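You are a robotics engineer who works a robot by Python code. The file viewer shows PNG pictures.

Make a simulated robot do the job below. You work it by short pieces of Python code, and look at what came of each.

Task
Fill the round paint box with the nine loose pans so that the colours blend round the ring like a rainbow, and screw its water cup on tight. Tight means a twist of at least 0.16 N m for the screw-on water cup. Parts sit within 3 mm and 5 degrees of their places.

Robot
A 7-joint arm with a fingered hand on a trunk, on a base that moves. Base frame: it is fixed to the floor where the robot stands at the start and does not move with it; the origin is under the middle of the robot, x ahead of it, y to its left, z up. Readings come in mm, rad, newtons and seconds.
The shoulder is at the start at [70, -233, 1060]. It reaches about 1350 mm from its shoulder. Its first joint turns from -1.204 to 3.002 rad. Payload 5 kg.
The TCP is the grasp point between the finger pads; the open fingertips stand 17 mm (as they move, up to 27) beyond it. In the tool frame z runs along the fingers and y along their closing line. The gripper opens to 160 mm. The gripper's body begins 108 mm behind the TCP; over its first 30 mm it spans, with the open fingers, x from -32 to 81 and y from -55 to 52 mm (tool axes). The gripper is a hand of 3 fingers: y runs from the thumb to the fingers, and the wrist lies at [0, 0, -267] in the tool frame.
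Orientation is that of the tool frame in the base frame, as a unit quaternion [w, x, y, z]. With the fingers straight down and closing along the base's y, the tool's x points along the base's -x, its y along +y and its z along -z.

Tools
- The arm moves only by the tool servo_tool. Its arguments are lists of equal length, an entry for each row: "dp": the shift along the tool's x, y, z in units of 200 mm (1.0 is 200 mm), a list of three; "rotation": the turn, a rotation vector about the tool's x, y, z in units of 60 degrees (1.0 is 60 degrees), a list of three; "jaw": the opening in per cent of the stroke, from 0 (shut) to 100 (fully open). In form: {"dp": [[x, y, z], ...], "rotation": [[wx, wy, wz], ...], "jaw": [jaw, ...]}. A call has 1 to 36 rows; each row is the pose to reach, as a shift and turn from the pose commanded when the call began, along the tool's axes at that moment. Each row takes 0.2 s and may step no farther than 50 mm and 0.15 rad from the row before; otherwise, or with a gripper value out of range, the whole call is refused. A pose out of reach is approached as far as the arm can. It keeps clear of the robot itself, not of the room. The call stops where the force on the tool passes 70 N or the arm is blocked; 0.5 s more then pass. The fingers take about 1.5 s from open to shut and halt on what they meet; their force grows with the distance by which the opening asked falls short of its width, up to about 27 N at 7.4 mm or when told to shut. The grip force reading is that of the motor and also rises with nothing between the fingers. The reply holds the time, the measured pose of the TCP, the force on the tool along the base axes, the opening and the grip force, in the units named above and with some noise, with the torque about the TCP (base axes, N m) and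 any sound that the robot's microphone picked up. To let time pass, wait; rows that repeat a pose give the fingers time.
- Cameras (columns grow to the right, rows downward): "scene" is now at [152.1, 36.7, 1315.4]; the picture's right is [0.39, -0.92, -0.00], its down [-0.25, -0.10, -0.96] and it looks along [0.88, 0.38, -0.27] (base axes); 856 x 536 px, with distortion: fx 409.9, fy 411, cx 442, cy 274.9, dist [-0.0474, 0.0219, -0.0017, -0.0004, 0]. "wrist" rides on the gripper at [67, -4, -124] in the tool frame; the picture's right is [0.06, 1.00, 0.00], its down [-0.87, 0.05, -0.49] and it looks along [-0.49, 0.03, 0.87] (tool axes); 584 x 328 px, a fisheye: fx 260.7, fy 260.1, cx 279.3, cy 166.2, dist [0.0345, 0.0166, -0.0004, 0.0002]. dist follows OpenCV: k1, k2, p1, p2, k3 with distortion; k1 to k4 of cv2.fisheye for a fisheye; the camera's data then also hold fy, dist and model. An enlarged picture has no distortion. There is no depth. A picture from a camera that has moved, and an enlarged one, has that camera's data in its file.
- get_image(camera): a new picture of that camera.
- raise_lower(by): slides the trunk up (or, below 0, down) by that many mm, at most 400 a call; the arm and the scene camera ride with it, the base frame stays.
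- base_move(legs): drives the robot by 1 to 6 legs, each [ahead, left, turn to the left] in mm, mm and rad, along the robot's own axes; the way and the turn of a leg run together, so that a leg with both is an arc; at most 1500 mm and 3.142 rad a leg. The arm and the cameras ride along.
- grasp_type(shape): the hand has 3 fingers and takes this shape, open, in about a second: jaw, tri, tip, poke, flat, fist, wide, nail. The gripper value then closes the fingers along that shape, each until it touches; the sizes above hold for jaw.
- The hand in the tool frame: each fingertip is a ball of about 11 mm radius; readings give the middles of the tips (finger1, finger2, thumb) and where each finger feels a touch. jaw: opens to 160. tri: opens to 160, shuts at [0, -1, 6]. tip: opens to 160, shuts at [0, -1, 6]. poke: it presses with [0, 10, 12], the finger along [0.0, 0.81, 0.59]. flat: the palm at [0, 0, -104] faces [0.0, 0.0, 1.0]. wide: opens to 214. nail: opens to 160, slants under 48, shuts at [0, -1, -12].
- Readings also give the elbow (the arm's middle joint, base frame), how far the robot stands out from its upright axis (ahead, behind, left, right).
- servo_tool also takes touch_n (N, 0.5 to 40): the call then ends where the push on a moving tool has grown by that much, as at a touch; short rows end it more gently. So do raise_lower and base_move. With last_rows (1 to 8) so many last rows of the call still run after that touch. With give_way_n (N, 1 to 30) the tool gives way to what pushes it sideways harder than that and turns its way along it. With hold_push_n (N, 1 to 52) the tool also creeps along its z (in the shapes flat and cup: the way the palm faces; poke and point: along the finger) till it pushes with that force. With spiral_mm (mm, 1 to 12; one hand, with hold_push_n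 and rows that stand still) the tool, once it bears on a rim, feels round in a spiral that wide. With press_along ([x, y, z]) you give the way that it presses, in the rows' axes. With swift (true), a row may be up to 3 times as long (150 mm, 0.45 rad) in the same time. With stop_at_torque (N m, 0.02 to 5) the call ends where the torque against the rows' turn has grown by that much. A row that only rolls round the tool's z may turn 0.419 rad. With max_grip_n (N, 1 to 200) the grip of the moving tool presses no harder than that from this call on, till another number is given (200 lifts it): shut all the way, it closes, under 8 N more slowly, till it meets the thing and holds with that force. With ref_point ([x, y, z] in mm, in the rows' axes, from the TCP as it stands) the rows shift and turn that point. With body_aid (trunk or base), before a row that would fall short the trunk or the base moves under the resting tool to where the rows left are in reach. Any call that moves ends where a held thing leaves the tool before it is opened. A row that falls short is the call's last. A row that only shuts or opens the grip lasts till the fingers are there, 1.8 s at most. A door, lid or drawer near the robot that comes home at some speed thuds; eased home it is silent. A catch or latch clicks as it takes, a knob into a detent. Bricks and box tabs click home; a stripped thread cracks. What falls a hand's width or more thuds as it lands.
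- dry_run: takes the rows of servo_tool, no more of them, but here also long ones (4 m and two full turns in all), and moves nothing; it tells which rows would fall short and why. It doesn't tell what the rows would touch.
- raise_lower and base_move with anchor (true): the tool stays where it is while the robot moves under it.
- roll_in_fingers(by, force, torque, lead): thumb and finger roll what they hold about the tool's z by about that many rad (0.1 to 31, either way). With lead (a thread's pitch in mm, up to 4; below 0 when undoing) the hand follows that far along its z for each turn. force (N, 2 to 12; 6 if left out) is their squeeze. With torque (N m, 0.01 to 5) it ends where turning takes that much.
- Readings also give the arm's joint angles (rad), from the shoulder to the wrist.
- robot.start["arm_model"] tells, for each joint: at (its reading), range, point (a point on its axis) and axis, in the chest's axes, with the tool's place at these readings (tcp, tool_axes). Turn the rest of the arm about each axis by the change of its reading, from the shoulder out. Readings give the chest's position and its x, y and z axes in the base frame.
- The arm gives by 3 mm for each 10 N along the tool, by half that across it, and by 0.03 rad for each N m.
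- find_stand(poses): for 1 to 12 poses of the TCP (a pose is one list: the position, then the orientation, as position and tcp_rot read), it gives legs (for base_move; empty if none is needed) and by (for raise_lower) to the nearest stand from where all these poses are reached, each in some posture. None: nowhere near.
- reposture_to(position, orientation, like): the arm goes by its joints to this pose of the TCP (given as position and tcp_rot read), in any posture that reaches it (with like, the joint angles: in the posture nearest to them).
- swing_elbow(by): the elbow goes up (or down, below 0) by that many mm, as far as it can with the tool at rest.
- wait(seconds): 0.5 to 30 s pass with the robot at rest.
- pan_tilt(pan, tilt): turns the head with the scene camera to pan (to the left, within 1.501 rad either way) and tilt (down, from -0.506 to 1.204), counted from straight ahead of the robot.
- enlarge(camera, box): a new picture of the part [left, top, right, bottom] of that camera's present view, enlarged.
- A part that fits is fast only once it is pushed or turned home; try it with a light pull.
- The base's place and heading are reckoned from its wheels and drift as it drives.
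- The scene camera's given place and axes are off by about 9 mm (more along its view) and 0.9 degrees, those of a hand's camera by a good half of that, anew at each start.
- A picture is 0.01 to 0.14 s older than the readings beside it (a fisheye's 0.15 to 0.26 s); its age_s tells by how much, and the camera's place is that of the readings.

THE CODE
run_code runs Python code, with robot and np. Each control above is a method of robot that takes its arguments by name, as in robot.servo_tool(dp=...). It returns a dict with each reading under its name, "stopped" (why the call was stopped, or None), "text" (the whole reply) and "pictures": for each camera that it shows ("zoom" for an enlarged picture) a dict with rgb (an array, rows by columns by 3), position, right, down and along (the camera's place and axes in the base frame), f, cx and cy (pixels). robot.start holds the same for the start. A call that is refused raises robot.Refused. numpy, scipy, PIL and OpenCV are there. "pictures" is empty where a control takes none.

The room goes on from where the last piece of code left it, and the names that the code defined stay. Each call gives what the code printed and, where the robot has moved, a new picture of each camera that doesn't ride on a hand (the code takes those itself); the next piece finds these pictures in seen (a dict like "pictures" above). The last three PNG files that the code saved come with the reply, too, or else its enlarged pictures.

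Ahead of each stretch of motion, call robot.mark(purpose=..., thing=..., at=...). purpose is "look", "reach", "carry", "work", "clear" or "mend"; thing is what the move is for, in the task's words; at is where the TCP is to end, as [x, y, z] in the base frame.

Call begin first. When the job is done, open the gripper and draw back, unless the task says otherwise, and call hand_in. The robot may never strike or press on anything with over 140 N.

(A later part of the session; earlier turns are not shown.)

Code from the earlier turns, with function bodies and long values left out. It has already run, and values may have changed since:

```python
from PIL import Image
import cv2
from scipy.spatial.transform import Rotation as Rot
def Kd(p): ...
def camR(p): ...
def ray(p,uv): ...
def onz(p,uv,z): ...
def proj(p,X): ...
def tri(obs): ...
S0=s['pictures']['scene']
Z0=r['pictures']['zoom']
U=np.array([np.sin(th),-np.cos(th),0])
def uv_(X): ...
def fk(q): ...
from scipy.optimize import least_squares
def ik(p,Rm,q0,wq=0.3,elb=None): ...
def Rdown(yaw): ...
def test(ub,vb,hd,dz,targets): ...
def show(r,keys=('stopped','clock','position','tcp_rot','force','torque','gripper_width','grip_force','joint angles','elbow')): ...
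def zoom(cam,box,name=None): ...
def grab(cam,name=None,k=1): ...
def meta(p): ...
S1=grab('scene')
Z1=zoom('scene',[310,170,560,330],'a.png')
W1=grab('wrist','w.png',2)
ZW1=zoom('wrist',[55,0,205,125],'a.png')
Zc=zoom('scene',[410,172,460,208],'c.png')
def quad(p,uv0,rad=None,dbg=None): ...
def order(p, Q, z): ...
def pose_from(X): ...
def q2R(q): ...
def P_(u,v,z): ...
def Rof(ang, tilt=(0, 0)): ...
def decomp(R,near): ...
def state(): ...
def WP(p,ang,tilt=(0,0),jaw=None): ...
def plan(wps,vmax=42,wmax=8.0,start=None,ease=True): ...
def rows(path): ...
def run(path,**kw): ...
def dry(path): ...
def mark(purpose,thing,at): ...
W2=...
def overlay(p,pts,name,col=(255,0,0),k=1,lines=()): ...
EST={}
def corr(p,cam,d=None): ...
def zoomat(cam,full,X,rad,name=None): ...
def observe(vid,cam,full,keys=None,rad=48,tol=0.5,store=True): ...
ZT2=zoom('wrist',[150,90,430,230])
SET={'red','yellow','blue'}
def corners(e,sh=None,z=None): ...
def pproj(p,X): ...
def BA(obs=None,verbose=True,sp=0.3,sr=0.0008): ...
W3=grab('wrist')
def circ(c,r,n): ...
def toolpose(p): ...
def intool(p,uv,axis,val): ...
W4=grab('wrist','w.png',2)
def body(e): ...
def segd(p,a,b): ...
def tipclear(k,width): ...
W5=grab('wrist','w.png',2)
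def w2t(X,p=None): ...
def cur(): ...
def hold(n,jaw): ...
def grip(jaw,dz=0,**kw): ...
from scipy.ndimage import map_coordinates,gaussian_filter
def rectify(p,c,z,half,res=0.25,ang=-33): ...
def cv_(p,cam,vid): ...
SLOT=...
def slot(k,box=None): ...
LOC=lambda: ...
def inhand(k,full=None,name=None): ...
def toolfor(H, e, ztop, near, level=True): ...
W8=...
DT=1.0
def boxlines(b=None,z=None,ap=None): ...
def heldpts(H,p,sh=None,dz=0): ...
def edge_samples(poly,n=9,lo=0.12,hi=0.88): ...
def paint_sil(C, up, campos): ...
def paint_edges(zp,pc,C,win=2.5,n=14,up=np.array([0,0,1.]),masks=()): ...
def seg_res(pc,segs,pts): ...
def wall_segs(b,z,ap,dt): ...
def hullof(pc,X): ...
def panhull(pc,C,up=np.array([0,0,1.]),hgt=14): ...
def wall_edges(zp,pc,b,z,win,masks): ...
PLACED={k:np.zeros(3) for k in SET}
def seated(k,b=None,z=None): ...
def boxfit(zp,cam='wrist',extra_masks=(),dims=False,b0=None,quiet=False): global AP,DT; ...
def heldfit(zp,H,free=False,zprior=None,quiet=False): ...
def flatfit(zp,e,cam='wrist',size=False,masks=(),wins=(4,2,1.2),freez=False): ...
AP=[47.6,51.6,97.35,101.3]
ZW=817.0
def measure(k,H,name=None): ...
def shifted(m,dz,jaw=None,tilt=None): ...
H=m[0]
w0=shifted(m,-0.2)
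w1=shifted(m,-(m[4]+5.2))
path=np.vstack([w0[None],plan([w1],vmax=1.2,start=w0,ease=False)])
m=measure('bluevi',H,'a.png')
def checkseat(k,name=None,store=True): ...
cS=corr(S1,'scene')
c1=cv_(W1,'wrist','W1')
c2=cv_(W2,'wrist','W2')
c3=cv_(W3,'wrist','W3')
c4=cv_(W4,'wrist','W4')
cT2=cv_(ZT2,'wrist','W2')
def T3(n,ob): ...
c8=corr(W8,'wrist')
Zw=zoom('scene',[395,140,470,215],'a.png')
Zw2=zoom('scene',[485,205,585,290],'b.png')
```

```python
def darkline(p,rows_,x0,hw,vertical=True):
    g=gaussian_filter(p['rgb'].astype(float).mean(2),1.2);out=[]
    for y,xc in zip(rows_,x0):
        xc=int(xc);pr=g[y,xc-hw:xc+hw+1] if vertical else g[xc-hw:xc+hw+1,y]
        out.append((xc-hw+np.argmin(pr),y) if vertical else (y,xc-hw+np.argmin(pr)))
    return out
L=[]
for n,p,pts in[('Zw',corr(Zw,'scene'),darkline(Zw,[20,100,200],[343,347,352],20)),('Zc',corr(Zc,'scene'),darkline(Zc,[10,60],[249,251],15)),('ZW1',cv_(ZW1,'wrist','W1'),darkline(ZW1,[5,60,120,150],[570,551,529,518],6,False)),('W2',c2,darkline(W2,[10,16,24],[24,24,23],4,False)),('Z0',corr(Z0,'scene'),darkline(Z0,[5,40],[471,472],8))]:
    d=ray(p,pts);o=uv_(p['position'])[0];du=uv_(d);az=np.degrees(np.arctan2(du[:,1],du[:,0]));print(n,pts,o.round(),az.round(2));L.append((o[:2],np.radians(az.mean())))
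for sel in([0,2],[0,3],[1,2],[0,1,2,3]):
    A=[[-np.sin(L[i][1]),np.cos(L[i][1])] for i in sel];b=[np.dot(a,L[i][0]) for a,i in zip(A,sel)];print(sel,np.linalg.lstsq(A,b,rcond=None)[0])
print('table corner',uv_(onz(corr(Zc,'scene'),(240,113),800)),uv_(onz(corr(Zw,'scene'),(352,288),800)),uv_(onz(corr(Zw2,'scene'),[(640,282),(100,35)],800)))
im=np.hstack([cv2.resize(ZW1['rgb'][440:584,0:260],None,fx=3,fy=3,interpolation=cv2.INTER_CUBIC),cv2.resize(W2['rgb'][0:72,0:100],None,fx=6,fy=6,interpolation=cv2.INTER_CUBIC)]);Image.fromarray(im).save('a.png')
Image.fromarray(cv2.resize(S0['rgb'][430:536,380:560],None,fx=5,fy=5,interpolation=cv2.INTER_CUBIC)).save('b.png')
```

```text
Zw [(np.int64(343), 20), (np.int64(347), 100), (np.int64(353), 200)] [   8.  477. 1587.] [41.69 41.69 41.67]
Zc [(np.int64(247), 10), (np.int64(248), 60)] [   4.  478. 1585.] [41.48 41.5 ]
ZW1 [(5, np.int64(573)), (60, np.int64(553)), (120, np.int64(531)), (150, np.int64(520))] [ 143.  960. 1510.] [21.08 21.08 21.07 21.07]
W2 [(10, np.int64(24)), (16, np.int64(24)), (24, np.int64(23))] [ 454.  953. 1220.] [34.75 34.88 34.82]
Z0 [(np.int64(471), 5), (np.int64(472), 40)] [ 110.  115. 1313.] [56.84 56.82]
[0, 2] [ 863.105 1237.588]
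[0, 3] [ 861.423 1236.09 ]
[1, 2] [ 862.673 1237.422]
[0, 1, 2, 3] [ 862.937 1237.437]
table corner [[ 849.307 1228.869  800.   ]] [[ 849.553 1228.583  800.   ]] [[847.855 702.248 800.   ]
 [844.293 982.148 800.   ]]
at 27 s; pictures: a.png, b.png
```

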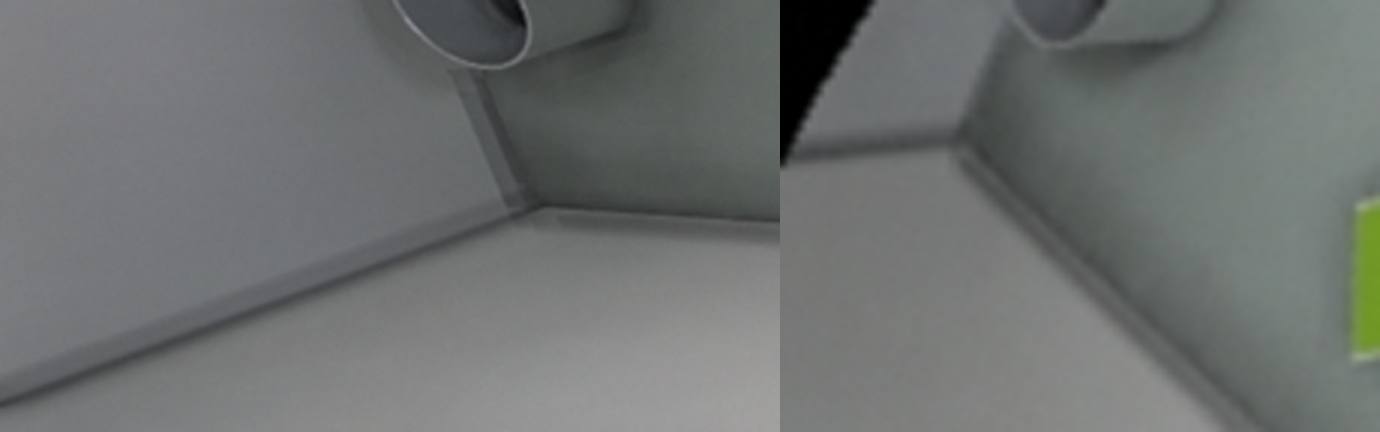

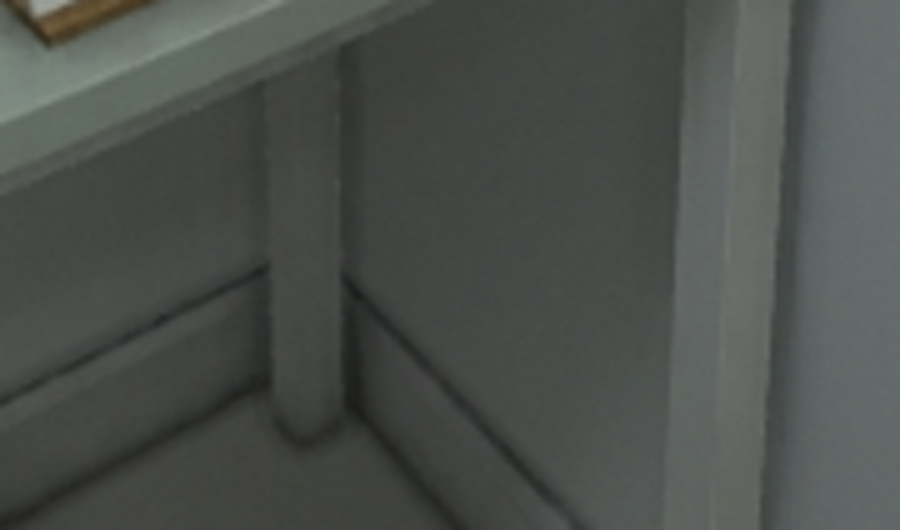

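```python
KN=[]
for w_,p,pts in[(160,W1,[(232,397),(250,313),(942,376),(897,302)]),(69.3,W2,[(227,398),(360,318),(917,372),(818,290)]),(57,W5,[(247,395),(390,323),(905,364),(797,284)]),(40.3,W8,[(266,394),(412,320),(880,355),(765,280)])]:
    pts=(np.array(pts)+0.5)/2-0.5;a=intool(p,pts[:2],0,12.5);b=intool(p,pts[2:],0,26.5);print(w_,a[:,1:].round(1).ravel(),b[:,1:].round(1).ravel());KN.append(np.r_[w_,a[:,1:].ravel(),b[:,1:].ravel()])
KN=np.array(KN[::-1])
def handspheres(w):
    k=[np.interp(w,KN[:,0],KN[:,i]) for i in range(1,9)];S=[]
    def chain(x,pts,rs):
        for (a,b),(ra,rb) in zip(zip(pts,pts[1:]),zip(rs,rs[1:])):
            for s_ in np.linspace(0,1,5):S.append([x,*(np.array(a)*(1-s_)+np.array(b)*s_),ra*(1-s_)+rb*s_])
    for x in(-15,15):chain(x,[(w/2+10,7),(k[6],k[7]),(k[4],k[5]),(38,-108)],[11,12.5,14.5,16])
    chain(0,[(-w/2-11.5,5),(k[2],k[3]),(k[0],k[1]),(-38,-108)],[11,13,15,18])
    for z_ in(-115,-130,-150):
        for x in(-15,15):
            for y in((-35,0,32) if z_>-140 else(-22,0,22)):S.append([x,y,z_,21])
    for z_ in(-175,-195):S.append([0,0,z_,36])
    for z_ in(-225,-267,-300):S.append([0,0,z_,47])
    for y in(-18,0,18):
        for z_ in(-128,-148):S.append([-42,y,z_,10])
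    for y in(-14,-4,6):
        for z_ in(-130,-146):S.append([71,y,z_,13])
    return np.array(S)
def quadpts(c,n=24):
    c=np.array(c,float);g=np.linspace(0,1,n);return np.array([(1-a)*(1-b)*c[0]+a*(1-b)*c[1]+a*b*c[2]+(1-a)*b*c[3] for a in g for b in g])
from scipy.spatial import cKDTree
OBST={'card':quadpts([(399,743,808),(578,746,808),(578,808,976),(399,804,976)],60),
 'cardfoot':np.vstack([quadpts([(399,736,807),(580,736,807),(580,833,807),(399,833,807)],40),quadpts([(489,750,807),(489,830,807),(489,790,930),(489,790,930)])]),
 'mat':quadpts([(304,1101,804),(140,1101,804),(140,1105,1012),(304,1105,1012)],50),'glass':quadpts([(305,1163,804),(140,1163,804),(140,1166,1012),(305,1166,1012)],50),
 'cherry':quadpts([(276,1020,804),(170,1020,804),(170,1024,950),(276,1024,950)]),'ice':quadpts([(276,920,804),(170,920,804),(170,924,950),(276,924,950)])}
CUP=tri([(corr(Zc,'scene'),(424,197)),(cv_(ZW1,'wrist','W1'),(154,441))])[0];print('cup rim',CUP,uv_(CUP))
cu=uv_(CUP)[0];OBST['cup']=np.array([[cu[0]+22*np.cos(a),cu[1]+22*np.sin(a),z_] for a in np.arange(0,6.28,0.2) for z_ in np.linspace(800,cu[2],12)])
TREE={k:cKDTree(v) for k,v in OBST.items()}
def clear(x,w=None):
    w=x[6]*1.6 if w is None else w;S=handspheres(max(w,40));C=uv_(x[:3]+S[:,:3]@Rof(x[3],x[4:6]).T);out={}
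    for k,t in TREE.items():d=t.query(C)[0]-S[:,3];out[k]=(d.min(),S[d.argmin(),:3])
    d=856-C[:,0]-S[:,3];out['right wall']=(d.min(),S[d.argmin(),:3]);d=1236+(849-C[:,0])*0.008-C[:,1]-S[:,3];out['back wall']=(d.min(),S[d.argmin(),:3])
    return sorted([(round(float(v[0]),1),k,v[1].round().tolist()) for k,v in out.items()])[:2]
for k in SLOT:
    if k in PLACED:continue
    e=EST[k];sl=slot(k)
    print(k,'pick',round((e[2]+33)%360),clear(WP([e[0],e[1],819.5],e[2]+33,jaw=35)),'\n    place',clear(WP([sl[0],sl[1],834],sl[2]+33,jaw=33))[0])
```

```text
160 [-72.1 -52.8 -87.7 -16.9] [ 70.  -54.7  82.2 -18.4]
69.3 [-73.1 -53.3 -55.9 -16.7] [ 64.  -53.4  58.7 -15.2]
57 [-69.1 -51.7 -47.4 -18.5] [ 62.8 -50.5  53.8 -12.3]
40.3 [-65.  -50.7 -42.4 -16.5] [ 58.2 -47.2  44.9 -11.5]
cup rim [1289.237  517.2    846.59 ] [[ 799.558 1135.93   846.59 ]]
yelgr pick 137 [(16.6, 'back wall', [-15.0, 62.0, -50.0]), (55.4, 'cup', [0.0, -69.0, -52.0])] 
    place (133.3, 'back wall', [-15.0, 62.0, -50.0])
green pick 178 [(33.7, 'card', [71.0, -14.0, -146.0]), (52.0, 'ice', [15.0, 62.0, -50.0])] 
    place (114.4, 'card', [71.0, -14.0, -146.0])
teal pick 229 [(9.8, 'card', [-15.0, 56.0, -22.0]), (17.8, 'cardfoot', [-15.0, 46.0, -3.0])] 
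    place (74.1, 'card', [71.0, -14.0, -146.0])
violet pick 172 [(-15.7, 'right wall', [0.0, -69.0, -52.0]), (98.9, 'cup', [-15.0, 38.0, 7.0])] 
    place (18.5, 'cardfoot', [-15.0, 36.0, 7.0])
magenta pick 231 [(29.1, 'mat', [-42.0, 18.0, -128.0]), (52.6, 'cherry', [-15.0, 62.0, -50.0])] 
    place (54.6, 'card', [-42.0, 18.0, -148.0])
redor pick 192 [(-0.5, 'back wall', [-42.0, -18.0, -128.0]), (42.5, 'glass', [-15.0, 62.0, -50.0])] 
    place (105.9, 'right wall', [-15.0, 62.0, -50.0])
orange pick 146 [(41.9, 'right wall', [0.0, -69.0, -52.0]), (93.3, 'card', [15.0, 62.0, -50.0])] 
    place (96.6, 'cup', [15.0, 62.0, -50.0])
yelor pick 89 [(-17.0, 'back wall', [15.0, 62.0, -50.0]), (150.7, 'glass', [71.0, -14.0, -146.0])] 
    place (103.1, 'cup', [-15.0, 59.0, -40.0])
at 27 s; pictures: none, as the robot has not moved
```

```python
NAME=dict(redor='red-orange pan',yelor='yellow-orange pan',yelgr='yellow-green pan',violet='violet pan',orange='orange pan',teal='blue-green pan',green='green pan',bluevi='blue-violet pan',magenta='red-violet pan')
BOX=np.array([1028.9,482.8,57.25])
def pathclear(path,w=None):
    c=[(clear(x,w)[0],i) for i,x in enumerate(path)];m_=min(c);print('path clearance',m_);return m_[0][0]
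def go(path,minclear=4,w=None,**kw):
    if pathclear(path,w)<minclear:raise Exception('too close')
    t=robot.dry_run(**rows(path))['text']
    if 'every row is in reach' not in t:print(t);raise Exception('reach')
    return run(path,**kw)
def arc(w,zc=866,up=16,via=None,vmax=38,wmax=8,jaw=None):
    st=state();L=np.linalg.norm(w[:2]-st[:2]);j=st[6] if jaw is None else jaw
    def mid(f,z):
        x=st*(1-f)+np.r_[w[:6],0]*f;x[2]=z;x[6]=j;return x
    a=st.copy();a[2]+=up
    ws=[a,mid(0.2,zc)]+(via or [])+[mid(0.85,zc-3),mid(1.0,min(zc-6,w[2]+8)),w]
    return plan(ws,vmax=vmax,wmax=wmax)
def seepan(k,name=None):
    full=grab('wrist',name,2);e=EST[k];zp=zoomat('wrist',full,[e[0],e[1],814],42);pc=corr(zp,'wrist')
    q=quad(zp,proj(pc,[e[0],e[1],814])[0]);Q,X=order(pc,q[0],814);c,a=pose_from(X)
    x,n,rms=flatfit(zp,np.r_[c,a,814],freez=True);t,R=toolpose(zp)
    print(k,'seen',x.round(2),'moved by',(x-e).round(1),n,round(rms,3),'tool',(R.T@(np.r_[x[:2],x[3]]-t)).round(1));return x
def reach(k,near,z=843,**kw):
    e=EST[k];ang=e[2]+33;ang+=360*round((near-ang)/360)
    mark('reach',NAME[k],[e[0],e[1],820]);go(arc(WP([e[0],e[1],z],ang,jaw=36),jaw=36,**kw));return seepan(k,'w.png')
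x=reach('magenta',231)
```

```text
path clearance ((29.1, 'mat', [-42.0, 18.0, -148.0]), 8)
rows 9 stopped None t 29.9 pos [919.4 704.7 845.7] uv [ 387. 1092.] ang/tilt [231.12   0.13  -0.23] err [ 0.61  0.58  2.68  0.49  0.13 -0.23] 
  F [0.4, 0.8, -0.2] T [0.02, 0.0, -0.01] w 55.4 g 0.1 q [1.597, 0.995, -2.009, 1.71, -1.154, -0.051, -0.188] elb [ 610.  773. 1384.] 
  tips [[15.3, 38.7, 5.8], [-14.5, 38.5, 6.4], [-0.8, -39.7, 5.1]] {}
magenta seen [920.97 702.85 197.66 815.26] moved by [ 2.2 -1.3  0.   1.3] [14 14 14 14] 0.021 tool [ 2.4 -0.9 30.4]
at 30 s; pictures: scene, w.png
```

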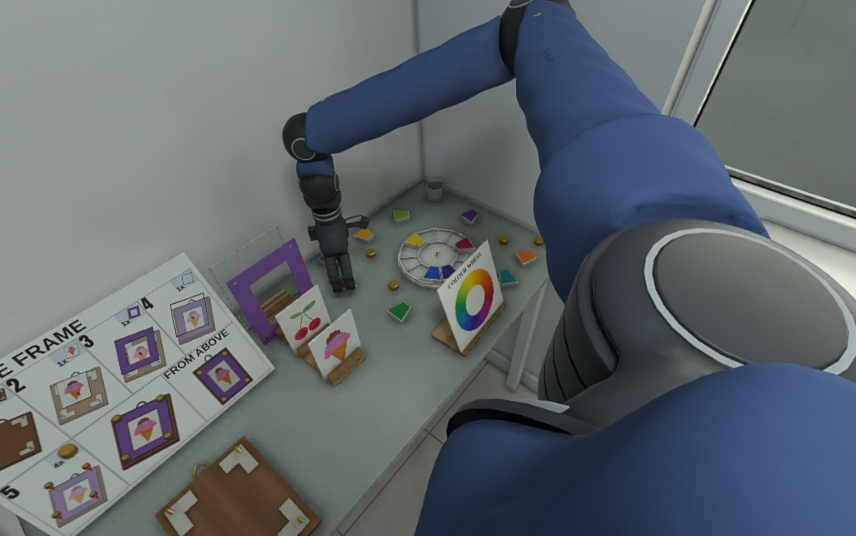

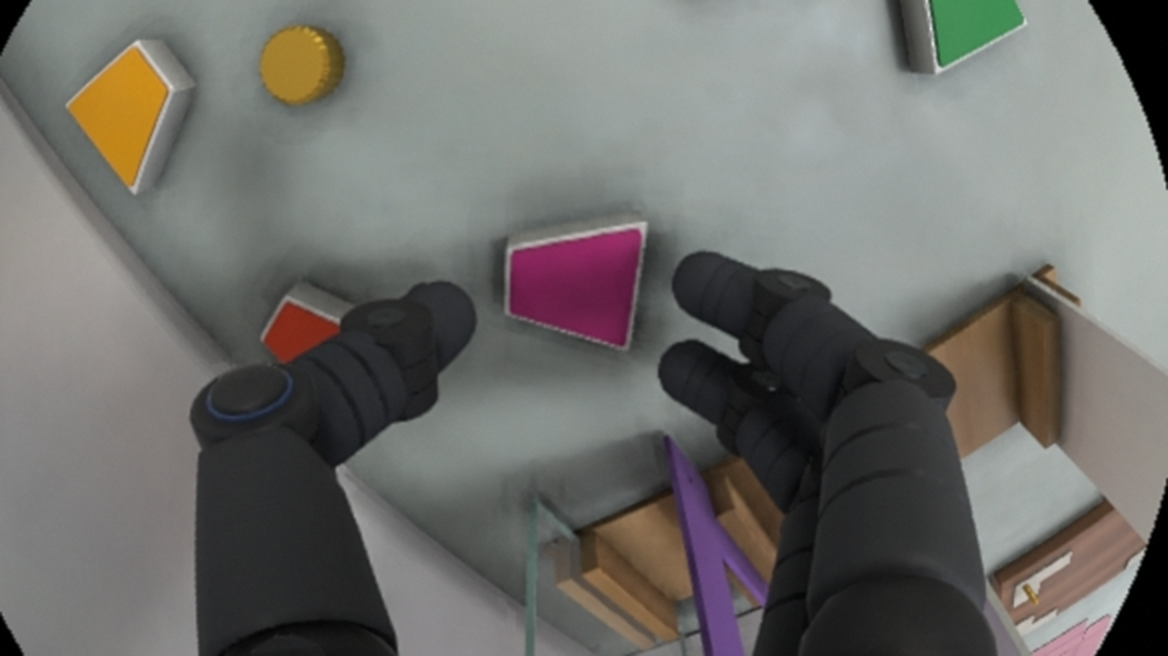

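```python
H0=(np.array([0,-1.5,6.2]),np.array([[0,1,0],[1,0,0],[0,0,-1.]]))
def down(k,x,off=(0,-1.5,6.5),tilt=(0,0),dang=0):
    st=state();ang=x[2]+33+dang;ang+=360*round((st[3]-ang)/360);p=np.r_[x[:2],x[3]]-Rof(ang,tilt)@np.array(off,float)
    a=WP(p+[0,0,min(14,st[2]-p[2]-3)],ang,tilt);path=plan([a,WP(p,ang,tilt)],vmax=9,wmax=4)
    go(path,minclear=2,touch_n=3)
    zp=zoom('wrist',[225,95,365,225]);x2,n,rms=flatfit(zp,x,freez=True)
    if x2 is None or np.linalg.norm(x2[:2]-x[:2])>4 or rms>0.2:grab('wrist','w.png',2);raise Exception('pan not where it was')
    t,R=toolpose(zp);print('before closing, tool',(R.T@(np.r_[x2[:2],x2[3]]-t)).round(2));return x2
def take(k,x):
    r=grip(0,max_grip_n=9)
    if not 37<r['gripper_width']<46:grab('wrist','w.png',2);raise Exception('grip')
    zp=zoom('wrist',[235,105,355,215]);t,R=toolpose(zp)
    H=inhand(k);return heldfit(zp,H)[0]
def carry(k,H,near,via=None,zc=866,**kw):
    w=toolfor(H,slot(k),ZW+14+10.5,near);mark('carry',NAME[k],w-np.r_[0,0,13,0,0,0,0])
    if np.hypot(*w[4:6])<1.2: w=toolfor(H,slot(k),ZW+14+10.5,near,level=False)
    go(arc(w,zc=zc,via=via,**kw));return measure(k,H)
x2=down('magenta',x);H=take('magenta',x2);m=carry('magenta',H,300);grab('wrist','w.png',2);
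```

```text
path clearance ((30.3, 'mat', [-42.0, 18.0, -128.0]), 0)
rows 4 stopped stopped in row 4: the force on the tool changed by as much as was asked; the commanded pose now lies on the row's line, as far along as the tool got t 31.9 pos [919.5 701.8 820.1] uv [ 389. 1089.] ang/tilt [230.58  -0.09   0.29] err [ 0.01 -0.61 -1.65 -0.08 -0.09  0.29] 
  F [0.2, -0.1, 1.4] T [0.04, 0.08, 0.0] w 55.6 g 0.2 q [1.569, 0.979, -2.028, 1.688, -1.121, -0.058, -0.188] elb [ 610.  780. 1373.] 
  tips [[15.3, 38.7, 5.8], [-14.5, 38.5, 6.4], [-0.8, -39.7, 5.1]] {'touch': [None, [-18.5, 39.1, 19.4], None]}
before closing, tool [-1.8  -2.53  5.74]
{'stopped': None, 'clock': 32.6, 'position': [919.3, 703.1, 820.0], 'force': [0.3, 0.4, 2.6], 'torque': [0.1, -0.09, 0.04], 'gripper_width': 40.1, 'grip_force': 2.2, 'fingertips': [[14.1, 31.6, 6.9], [-14.9, 32.6, 7.2], [-0.9, -33.3, 6.3]], 'touch': [[15.1, 22.9, 7.1], [-15.1, 22.5, 6.8], [-2.0, -29.6, 13.2]]}
in hand: centre [-1.54 -2.07  5.91] yaw off -0.14 normal [ 0.032  0.007 -0.999] res 2.21 0.17 world [920.  704.2 814. ] 197.6
held: tool [-1.85 -2.09  5.98] yaw off 0.01 tilt [0.27 0.15] n [14 14 11 14] rms 0.014 world [919.92 704.52 813.96] 197.71
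path clearance ((30.7, 'mat', [-42.0, 18.0, -148.0]), 0)
rows 11 stopped None t 35.9 pos [1024.1  407.3  846.2] uv [637. 899.] ang/tilt [299.91  -0.18   0.52] err [-3.02  1.27 -1.31 -0.33 -0.18  0.52] 
  F [-0.4, 0.6, -0.7] T [0.03, 0.02, 0.0] w 41.5 g 9.1 q [1.679, 1.485, -2.094, 1.778, -1.169, -0.086, -1.817] elb [ 717.  522. 1386.] 
  tips [[15.0, 32.1, 5.8], [-15.2, 31.5, 6.5], [0.1, -31.1, 4.7]] {'touch': [[15.0, 22.4, 5.6], [-14.4, 22.8, 5.7], [-0.3, -22.3, 5.1]]}
held: tool [-1.95 -0.68  5.32] yaw off 0.37 tilt [0.18 0.45] n [10 14  7 14] rms 0.019 world [1022.12  408.    840.85] 267.29
box [1026.11  483.69   57.28  813.53] vs [-2.79  0.89  0.03 -3.47] n 188 mad 0.092
to go: radial -1.10 tangential 0.39 yaw -0.01 ; pan bottom over wall tops 13.31
at 36 s; pictures: scene, w.png
```

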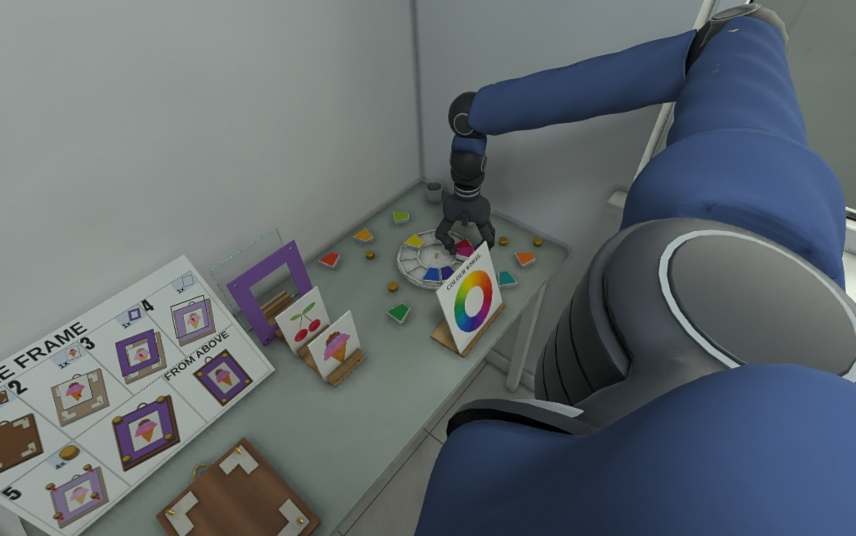

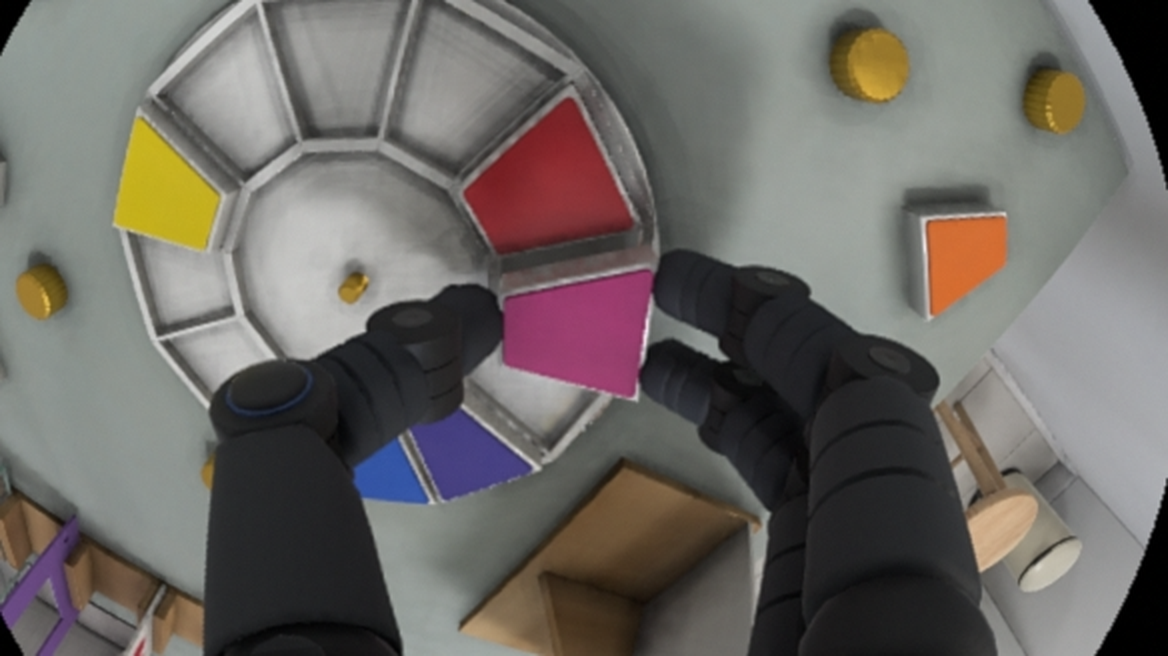

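```python
print(cur()[0]);r=robot.wait(seconds=0.5);print(r['position'],cur()[0]);m=measure('magenta',H)
```

```text
[1024.05   407.272  846.174]
[1025.8, 407.5, 847.1] [1024.05   407.315  846.273]
held: tool [-1.96 -0.68  5.33] yaw off 0.38 tilt [0.19 0.44] n [10 14  7 14] rms 0.017 world [1022.12  408.05  840.94] 267.3
box [1026.96  482.79   57.29  814.52] vs [-1.94 -0.01  0.04 -2.48] n 188 mad 0.109
to go: radial -0.19 tangential 1.30 yaw -0.01 ; pan bottom over wall tops 12.42
at 36 s; pictures: scene, 182_zoom.png, 183_zoom.png
```

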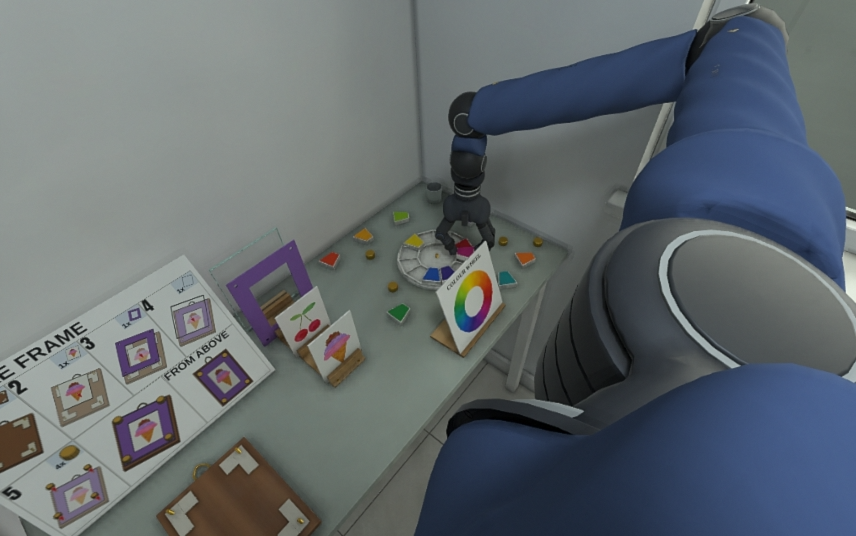

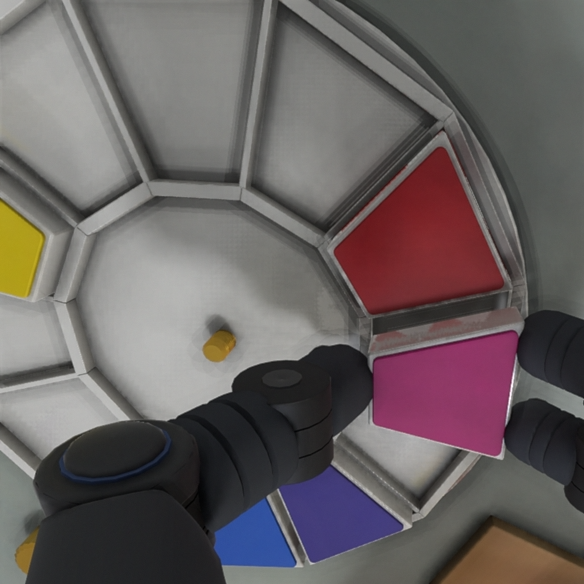

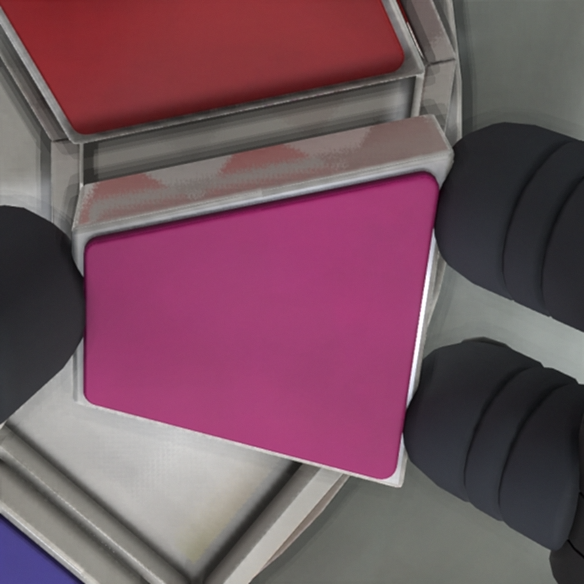

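```python
ZS=ZW+9.45
def moved(pc,d,piv):
    Rd=Rot.from_rotvec(d[3:]).as_matrix();q=dict(pc);q['position']=piv+Rd@(pc['position']-piv)+d[:3]
    for k in('right','down','along'):q[k]=Rd@pc[k]
    return q
def locate(zps,piv,heldX=None,skip=(),cam='wrist'):
    # small rigid correction d (about piv) of the camera so that the picture fits the box model
    d=np.zeros(6);up=np.array([0,0,1.]);segs=[s_[:2] for s_ in wall_segs(BOX,ZW,AP,DT)]
    for it,win in enumerate((3.5,2.2,1.3,0.8,0.7)):
        data=[]
        for zp in zps:
            p0=corr(zp,cam);pc=moved(p0,d,piv);hm=[panhull(p0,heldX)] if heldX is not None else []
            ks=[k for k in PLACED if (corners(seated(k))-pc['position']).dot(pc['along']).min()>40]
            masks=[panhull(pc,corners(seated(k)),hgt=9) for k in ks]+hm
            E=wall_edges(zp,pc,BOX,ZW,min(win,2.2),masks) if it else []
            PE=[]
            for k in ks:
                if k in skip:continue
                C=corners(seated(k));sc=pc['f']/((C.mean(0)-pc['position'])@pc['along'])
                e_=paint_edges(zp,pc,C,min(max(win,1.2),2.6),n=8,masks=hm)
                if e_:PE.append((C,e_,sc*(0.12 if k in SET else 0.3)))
            data.append((p0,E,PE))
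        def f(y):
            out=[y[:3]/3,y[3:]/0.006]
            for p0,E,PE in data:
                pc=moved(p0,y,piv)
                if E:out.append(seg_res(pc,segs,[e[:2] for e in E])*np.array([e[2] for e in E])/0.15)
                for C,e_,sg in PE:out.append(seg_res(pc,paint_sil(C,up,pc['position']),e_)/sg)
            return np.concatenate(out)
        so=least_squares(f,d,loss='cauchy' if it>1 else 'soft_l1',f_scale=1.5,x_scale=[1,1,1,.01,.01,.01]);d=so.x
    print('view fix',d[:3].round(2),np.degrees(d[3:]).round(2),'walls',sum(len(x[1]) for x in data),'paint',sum(len(e[1]) for x in data for e in x[2]),'mad',np.median(abs(so.fun)).round(2))
    return d
def measure(k,H,name=None,seatedcheck=False):
    zb=zoom('wrist',[110,10,350,250]);zp=zoom('wrist',[235,105,355,215]);t,R=toolpose(zp)
    H,e=heldfit(zp,H);piv=t+R@H[0]
    d=locate([zb],piv,heldpts(H,zb),skip=[k]);Rd=Rot.from_rotvec(d[3:]).as_matrix()
    P=piv+d[:3];Rp=Rd@R@H[1];yaw=np.degrees(np.arctan2(Rp[1,0],Rp[0,0]));bot=P-14*Rp[:,2]
    sl=slot(k);a=np.radians(sl[2]);o=np.array([np.cos(a),np.sin(a)]);tg=np.array([-o[1],o[0]]);dd=sl[:2]-bot[:2];dyaw=(sl[2]-yaw+180)%360-180;gap=bot[2]-ZW
    print('to go: radial %.2f tangential %.2f yaw %.2f ; bottom over wall tops %.2f ; lean r/t %.1f %.1f'%(dd@o,dd@tg,dyaw,gap,np.degrees(Rp[:2,2]@o),np.degrees(Rp[:2,2]@tg)))
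    if name:overlay(moved(corr(zb,'wrist'),d,piv),[],name,k=2,lines=boxlines())
    return dict(H=H,dd=dd,dyaw=dyaw,gap=gap,rel=np.array([-dd@o,-dd@tg,-dyaw]),lean=Rp[:2,2])
def shifted(m,dz,gain=1.0):
    st=state();ang=st[3]+m['dyaw']*gain;P=st[:3]+Rof(st[3],st[4:6])@m['H'][0]+np.r_[m['dd']*gain,dz]
    return WP(P-Rof(ang,st[4:6])@m['H'][0],ang,st[4:6],st[6])
def soft(path,start=None):
    # ease the end: the last step is split so that the hand is all but still when the picture is taken
    prev=path[-2] if len(path)>1 else state();last=path[-1];n=np.linalg.norm((last-prev)[:3])
    f=min(0.35,1.0/max(n,1e-6));return np.vstack([path[:-1],last+(prev-last)*f,last])
def lower(k,m,to=2.0):
    w=shifted(m,to-m['gap']);a=w.copy();a[2]+=0.6*(m['gap']-to)
    run(soft(np.array([a,w])));return measure(k,m['H'])
def insert(k,m):
    w0=shifted(m,-max(m['gap']-0.8,0)*0.6);w1=shifted(m,-(m['gap']+4.0))
    path=np.vstack([w0[None],plan([w1],vmax=1.3,start=w0,ease=False)]);run(path,touch_n=2.5);return measure(k,m['H'],'a.png')
m=measure('magenta',H);m=lower('magenta',m)
```

```text
held: tool [-1.95 -0.68  5.32] yaw off 0.38 tilt [0.21 0.45] n [10 14  7 14] rms 0.018 world [1022.12  408.05  840.95] 267.3
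view fix [ 1.92 -0.37  1.77] [ 0.44 -0.15  0.04] walls 176 paint 78 mad 0.49
to go: radial -0.42 tangential 1.33 yaw -0.09 ; bottom over wall tops 11.72 ; lean r/t 0.6 0.3
rows 3 stopped None t 37.2 pos [1026.8  406.1  837.4] uv [640. 900.] ang/tilt [299.98  -0.16   0.45] err [ 1.4  -1.53  0.89  0.15  0.01 -0.05] 
  F [0.0, -0.6, 0.0] T [-0.02, -0.02, 0.0] w 41.5 g 9.3 q [1.662, 1.478, -2.098, 1.766, -1.147, -0.086, -1.824] elb [ 716.  525. 1385.] 
  tips [[15.0, 32.1, 5.8], [-15.2, 31.5, 6.5], [0.1, -31.1, 4.7]] {'touch': [[15.2, 22.6, 6.0], [-15.2, 23.2, 5.5], [-0.2, -22.4, 4.7]]}
held: tool [-1.98 -0.68  5.35] yaw off 0.4 tilt [0.22 0.39] n [10 14  7 14] rms 0.018 world [1024.84  406.88  832.09] 267.38
view fix [1.68 0.08 2.66] [ 0.45 -0.12 -0.04] walls 178 paint 73 mad 0.55
to go: radial -1.01 tangential -1.18 yaw -0.09 ; bottom over wall tops 3.76 ; lean r/t 0.7 0.3
at 37 s; pictures: scene, 186_zoom.png, 192_zoom.png, 193_zoom.png
```

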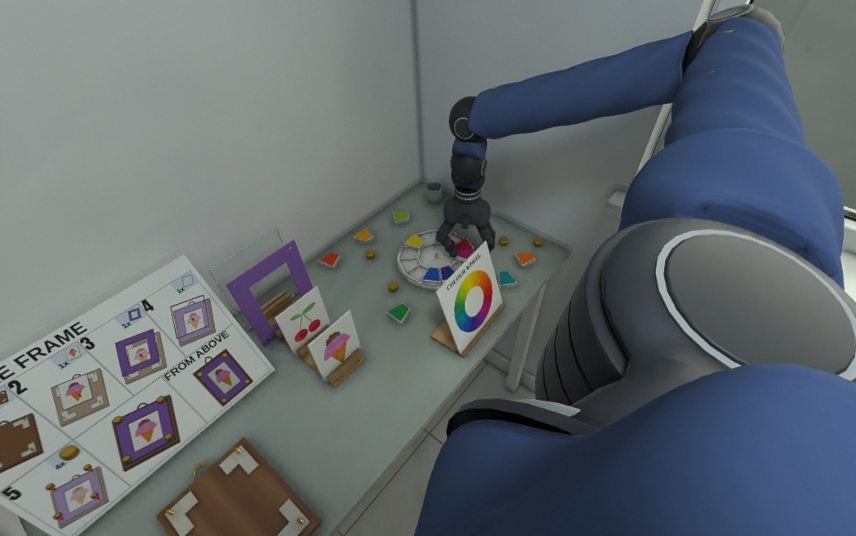

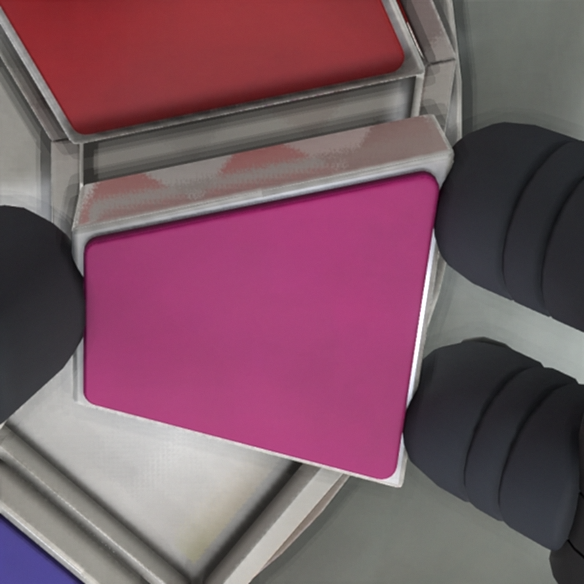

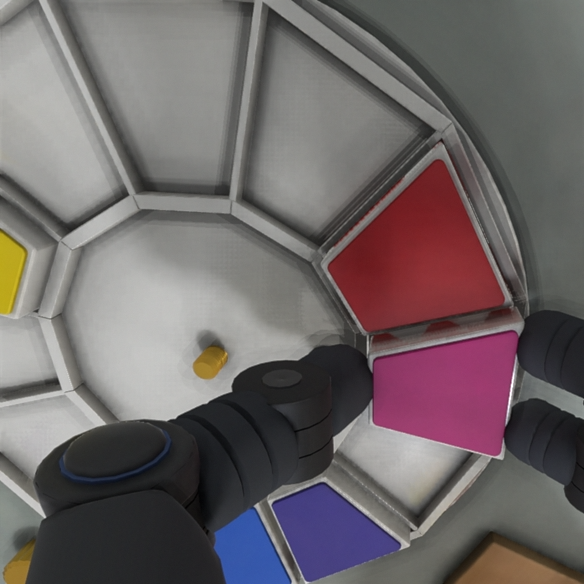

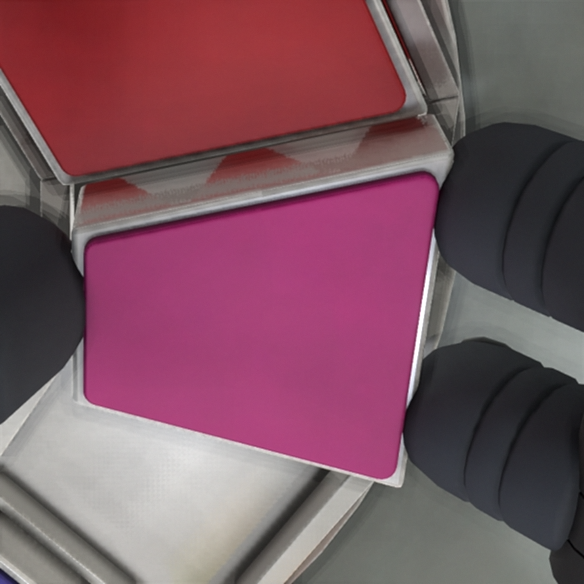

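```python
m=insert('magenta',m)
```

```text
rows 6 stopped stopped in row 6: the force on the tool changed by as much as was asked; the commanded pose now lies on the row's line, as far along as the tool got t 39.0 pos [1026.8  406.3  833.6] uv [640. 900.] ang/tilt [299.87  -0.35   0.45] err [ 1.18 -0.86  3.87 -0.02 -0.19 -0.  ] 
  F [-0.4, -0.2, 0.7] T [0.0, 0.02, -0.02] w 41.4 g 9.6 q [1.651, 1.475, -2.1, 1.763, -1.136, -0.086, -1.822] elb [ 717.  529. 1381.] 
  tips [[15.3, 31.2, 6.5], [-15.2, 31.5, 6.5], [0.1, -31.1, 4.7]] {'touch': [[15.4, 23.3, 7.6], [-15.0, 23.1, 7.5], [0.0, -21.8, 5.3]]}
held: tool [-2.05 -0.78  5.35] yaw off 0.38 tilt [0.08 0.2 ] n [10 14  7 14] rms 0.018 world [1024.84  407.18  828.2 ] 267.25
view fix [ 0.24  0.42 -0.14] [ 0.55 -0.01  0.08] walls 180 paint 61 mad 0.56
to go: radial -0.44 tangential 0.26 yaw -0.08 ; bottom over wall tops -2.93 ; lean r/t 0.6 0.2
at 39 s; pictures: scene, a.png
```

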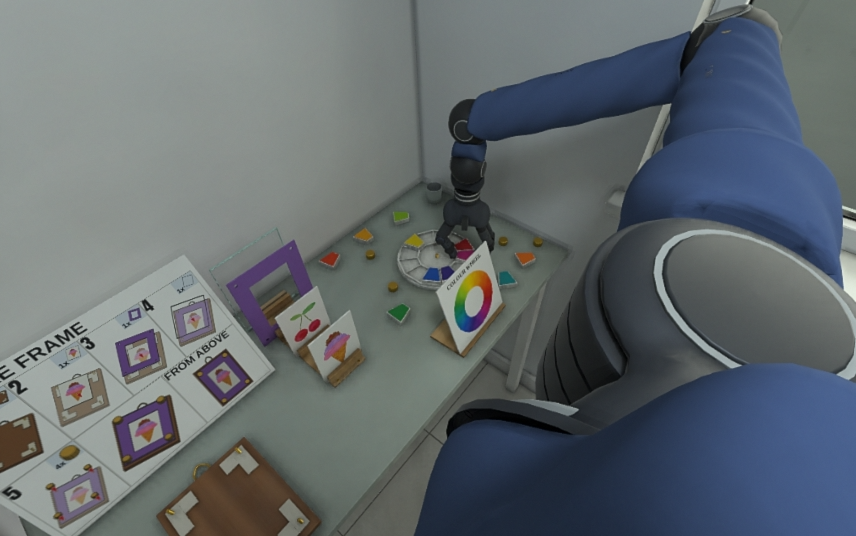

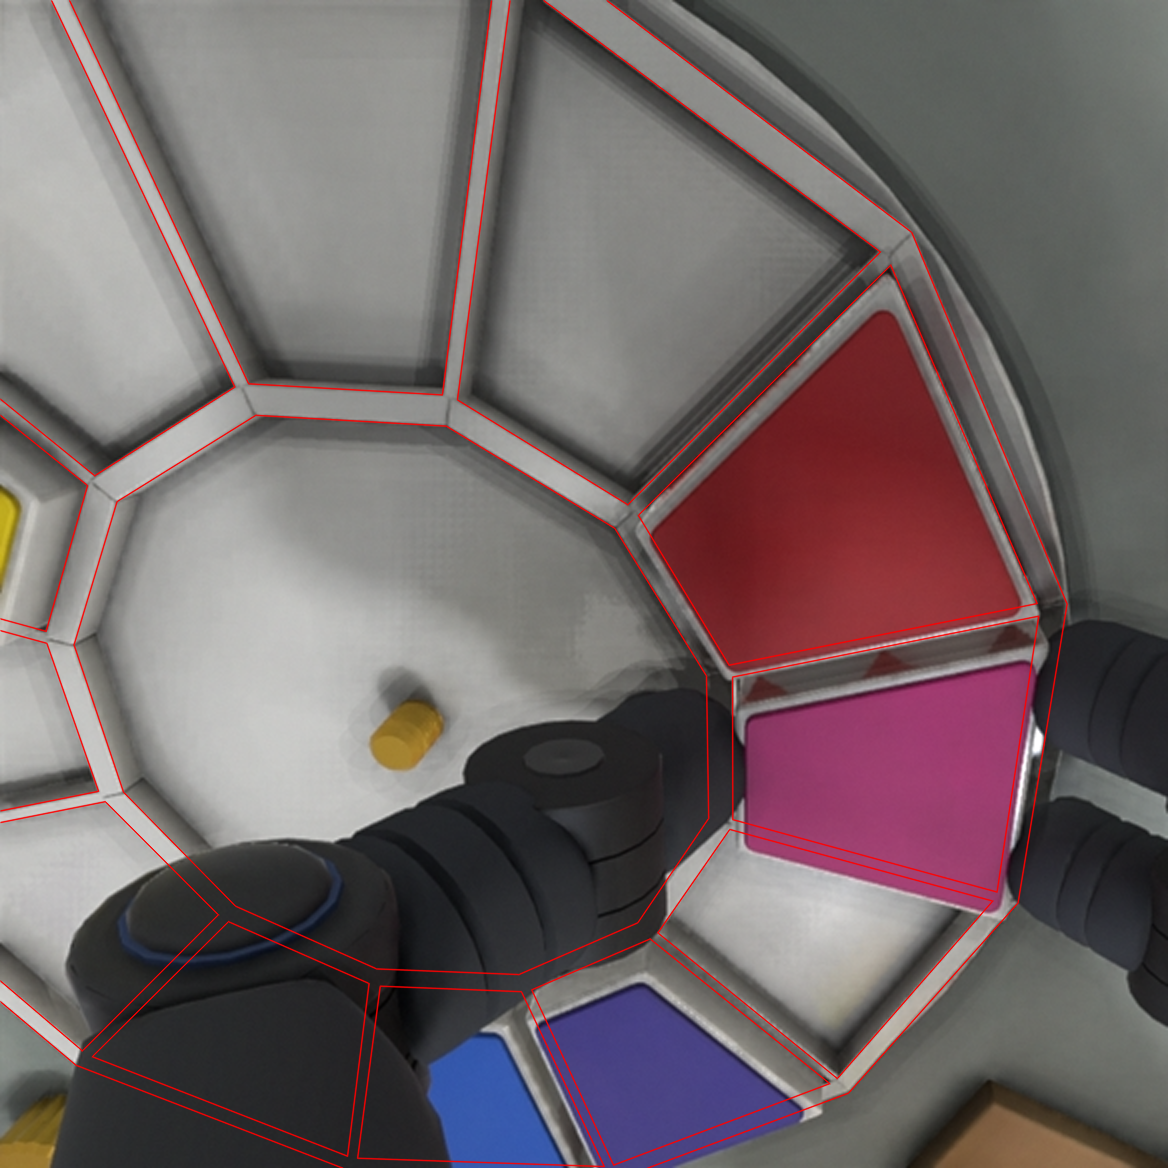

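```python
def release(k):
    mark('clear',NAME[k],cur()[0]+[0,0,20]);grip(33,dz=-0.3)
    t,R=cur();m=measure(k,(np.array([LASTH[0][0],LASTH[0][1],LASTH[0][2]+2]),LASTH[1]));PLACED[k]=m['rel'];return m
LASTH=m['H'];ms=release('magenta')
e=EST['teal'];w=WP([e[0],e[1],843],e[2]+33,(2.5,0),jaw=35)
path=arc(w,zc=862,jaw=35,via=[WP(P_(668,830,862),262,(2,0),35)]);pathclear(path);print([clear(x)[0][0] for x in path])
for tl in(0,2.5):print(clear(WP([e[0],e[1],820],e[2]+33,(tl,0),jaw=35)))
```

```text
{'stopped': None, 'clock': 40.1, 'position': [1027.3, 408.6, 832.3], 'force': [0.3, -0.2, 0.2], 'torque': [-0.04, 0.02, -0.01], 'gripper_width': 51.4, 'grip_force': 0.1, 'fingertips': [[14.2, 36.7, 7.8], [-14.9, 36.6, 5.7], [-0.3, -38.0, 5.0]], 'touch': None}
held: tool [-2.18 -0.5   7.62] yaw off 0.4 tilt [-0.53 -0.38] n [14 14 14 14] rms 0.02 world [1025.27  407.78  826.41] 267.34
view fix [ 0.08  0.99 -0.04] [ 0.51 -0.17  0.  ] walls 190 paint 66 mad 0.56
to go: radial 0.59 tangential -0.15 yaw -0.09 ; bottom over wall tops -4.63 ; lean r/t 0.0 -0.5
path clearance ((13.9, 'card', [-15.0, 53.0, -12.0]), 10)
[56.1, 47.0, 40.7, 38.4, 41.6, 43.2, 34.4, 22.9, 15.5, 15.6, 13.9]
[(9.8, 'card', [-15.0, 56.0, -22.0]), (18.1, 'cardfoot', [-15.0, 46.0, -3.0])]
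[(11.0, 'card', [-15.0, 53.0, -12.0]), (19.2, 'cardfoot', [-15.0, 42.0, 2.0])]
at 40 s; pictures: scene, 207_zoom.png, 208_zoom.png
```

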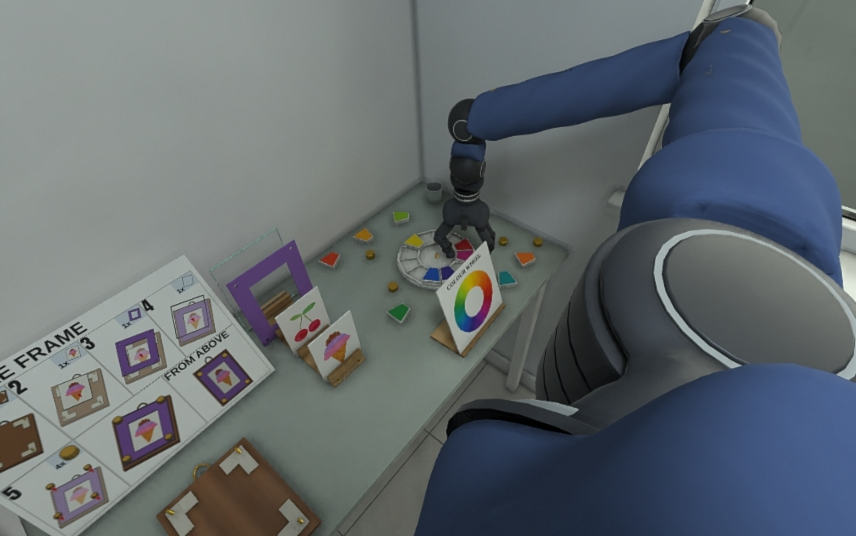

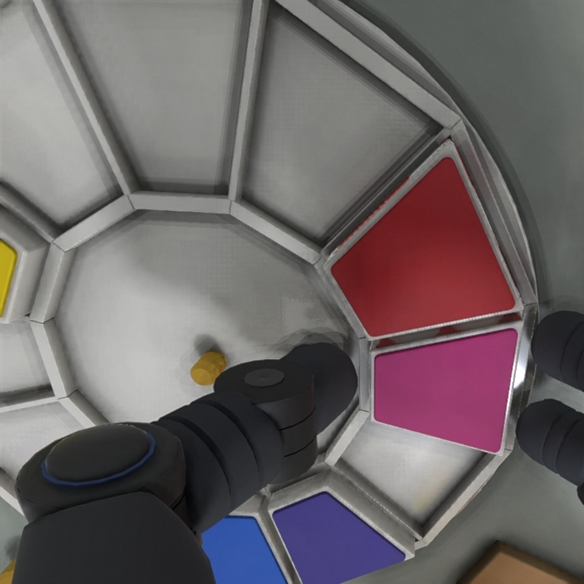

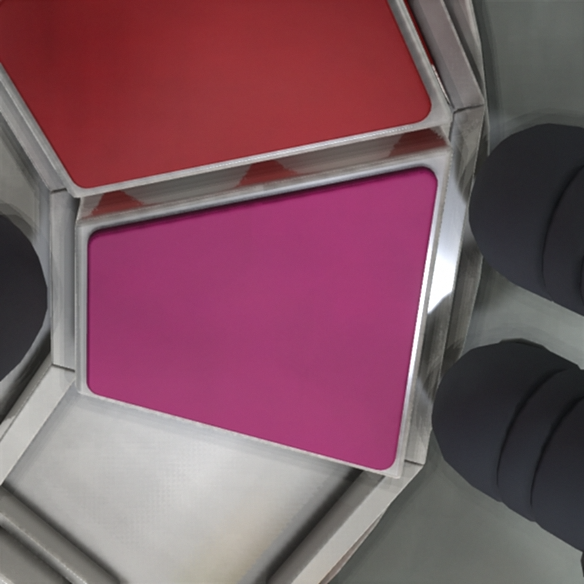

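```python
e=EST['teal'];w=WP(np.r_[e[:2],843]+4*U,e[2]+33,(0,0),jaw=35)
mark('reach',NAME['teal'],[e[0],e[1],820]);go(soft(arc(w,zc=862,jaw=35,via=[WP(P_(672,830,862),262,(0,0),35)])));x=seepan('teal','w.png');W9=grab('wrist')
print(uv_(np.r_[x[:2],0]))
```

```text
path clearance ((16.6, 'card', [-15.0, 53.0, -12.0]), 11)
rows 12 stopped None t 43.0 pos [970.5 300.6 842.9] uv [650. 781.] ang/tilt [228.68  -0.02  -0.35] err [-0.3   0.51 -0.07 -0.02 -0.02 -0.35] 
  F [-0.9, 0.8, -0.4] T [0.0, -0.04, -0.01] w 55.3 g 0.0 q [1.614, 1.712, -2.037, 1.939, -1.169, -0.164, -0.653] elb [ 720.  394. 1375.] 
  tips [[14.8, 39.8, 7.0], [-14.6, 38.1, 5.9], [0.1, -40.1, 4.3]] {}
teal seen [967.03 301.24 195.66 815.52] moved by [-0.4 -1.  -0.   1.6] [14 14 14 14] 0.017 tool [-1.5  3.3 27.4]
[[646.955 779.325   0.   ]]
at 43 s; pictures: scene, w.png
```

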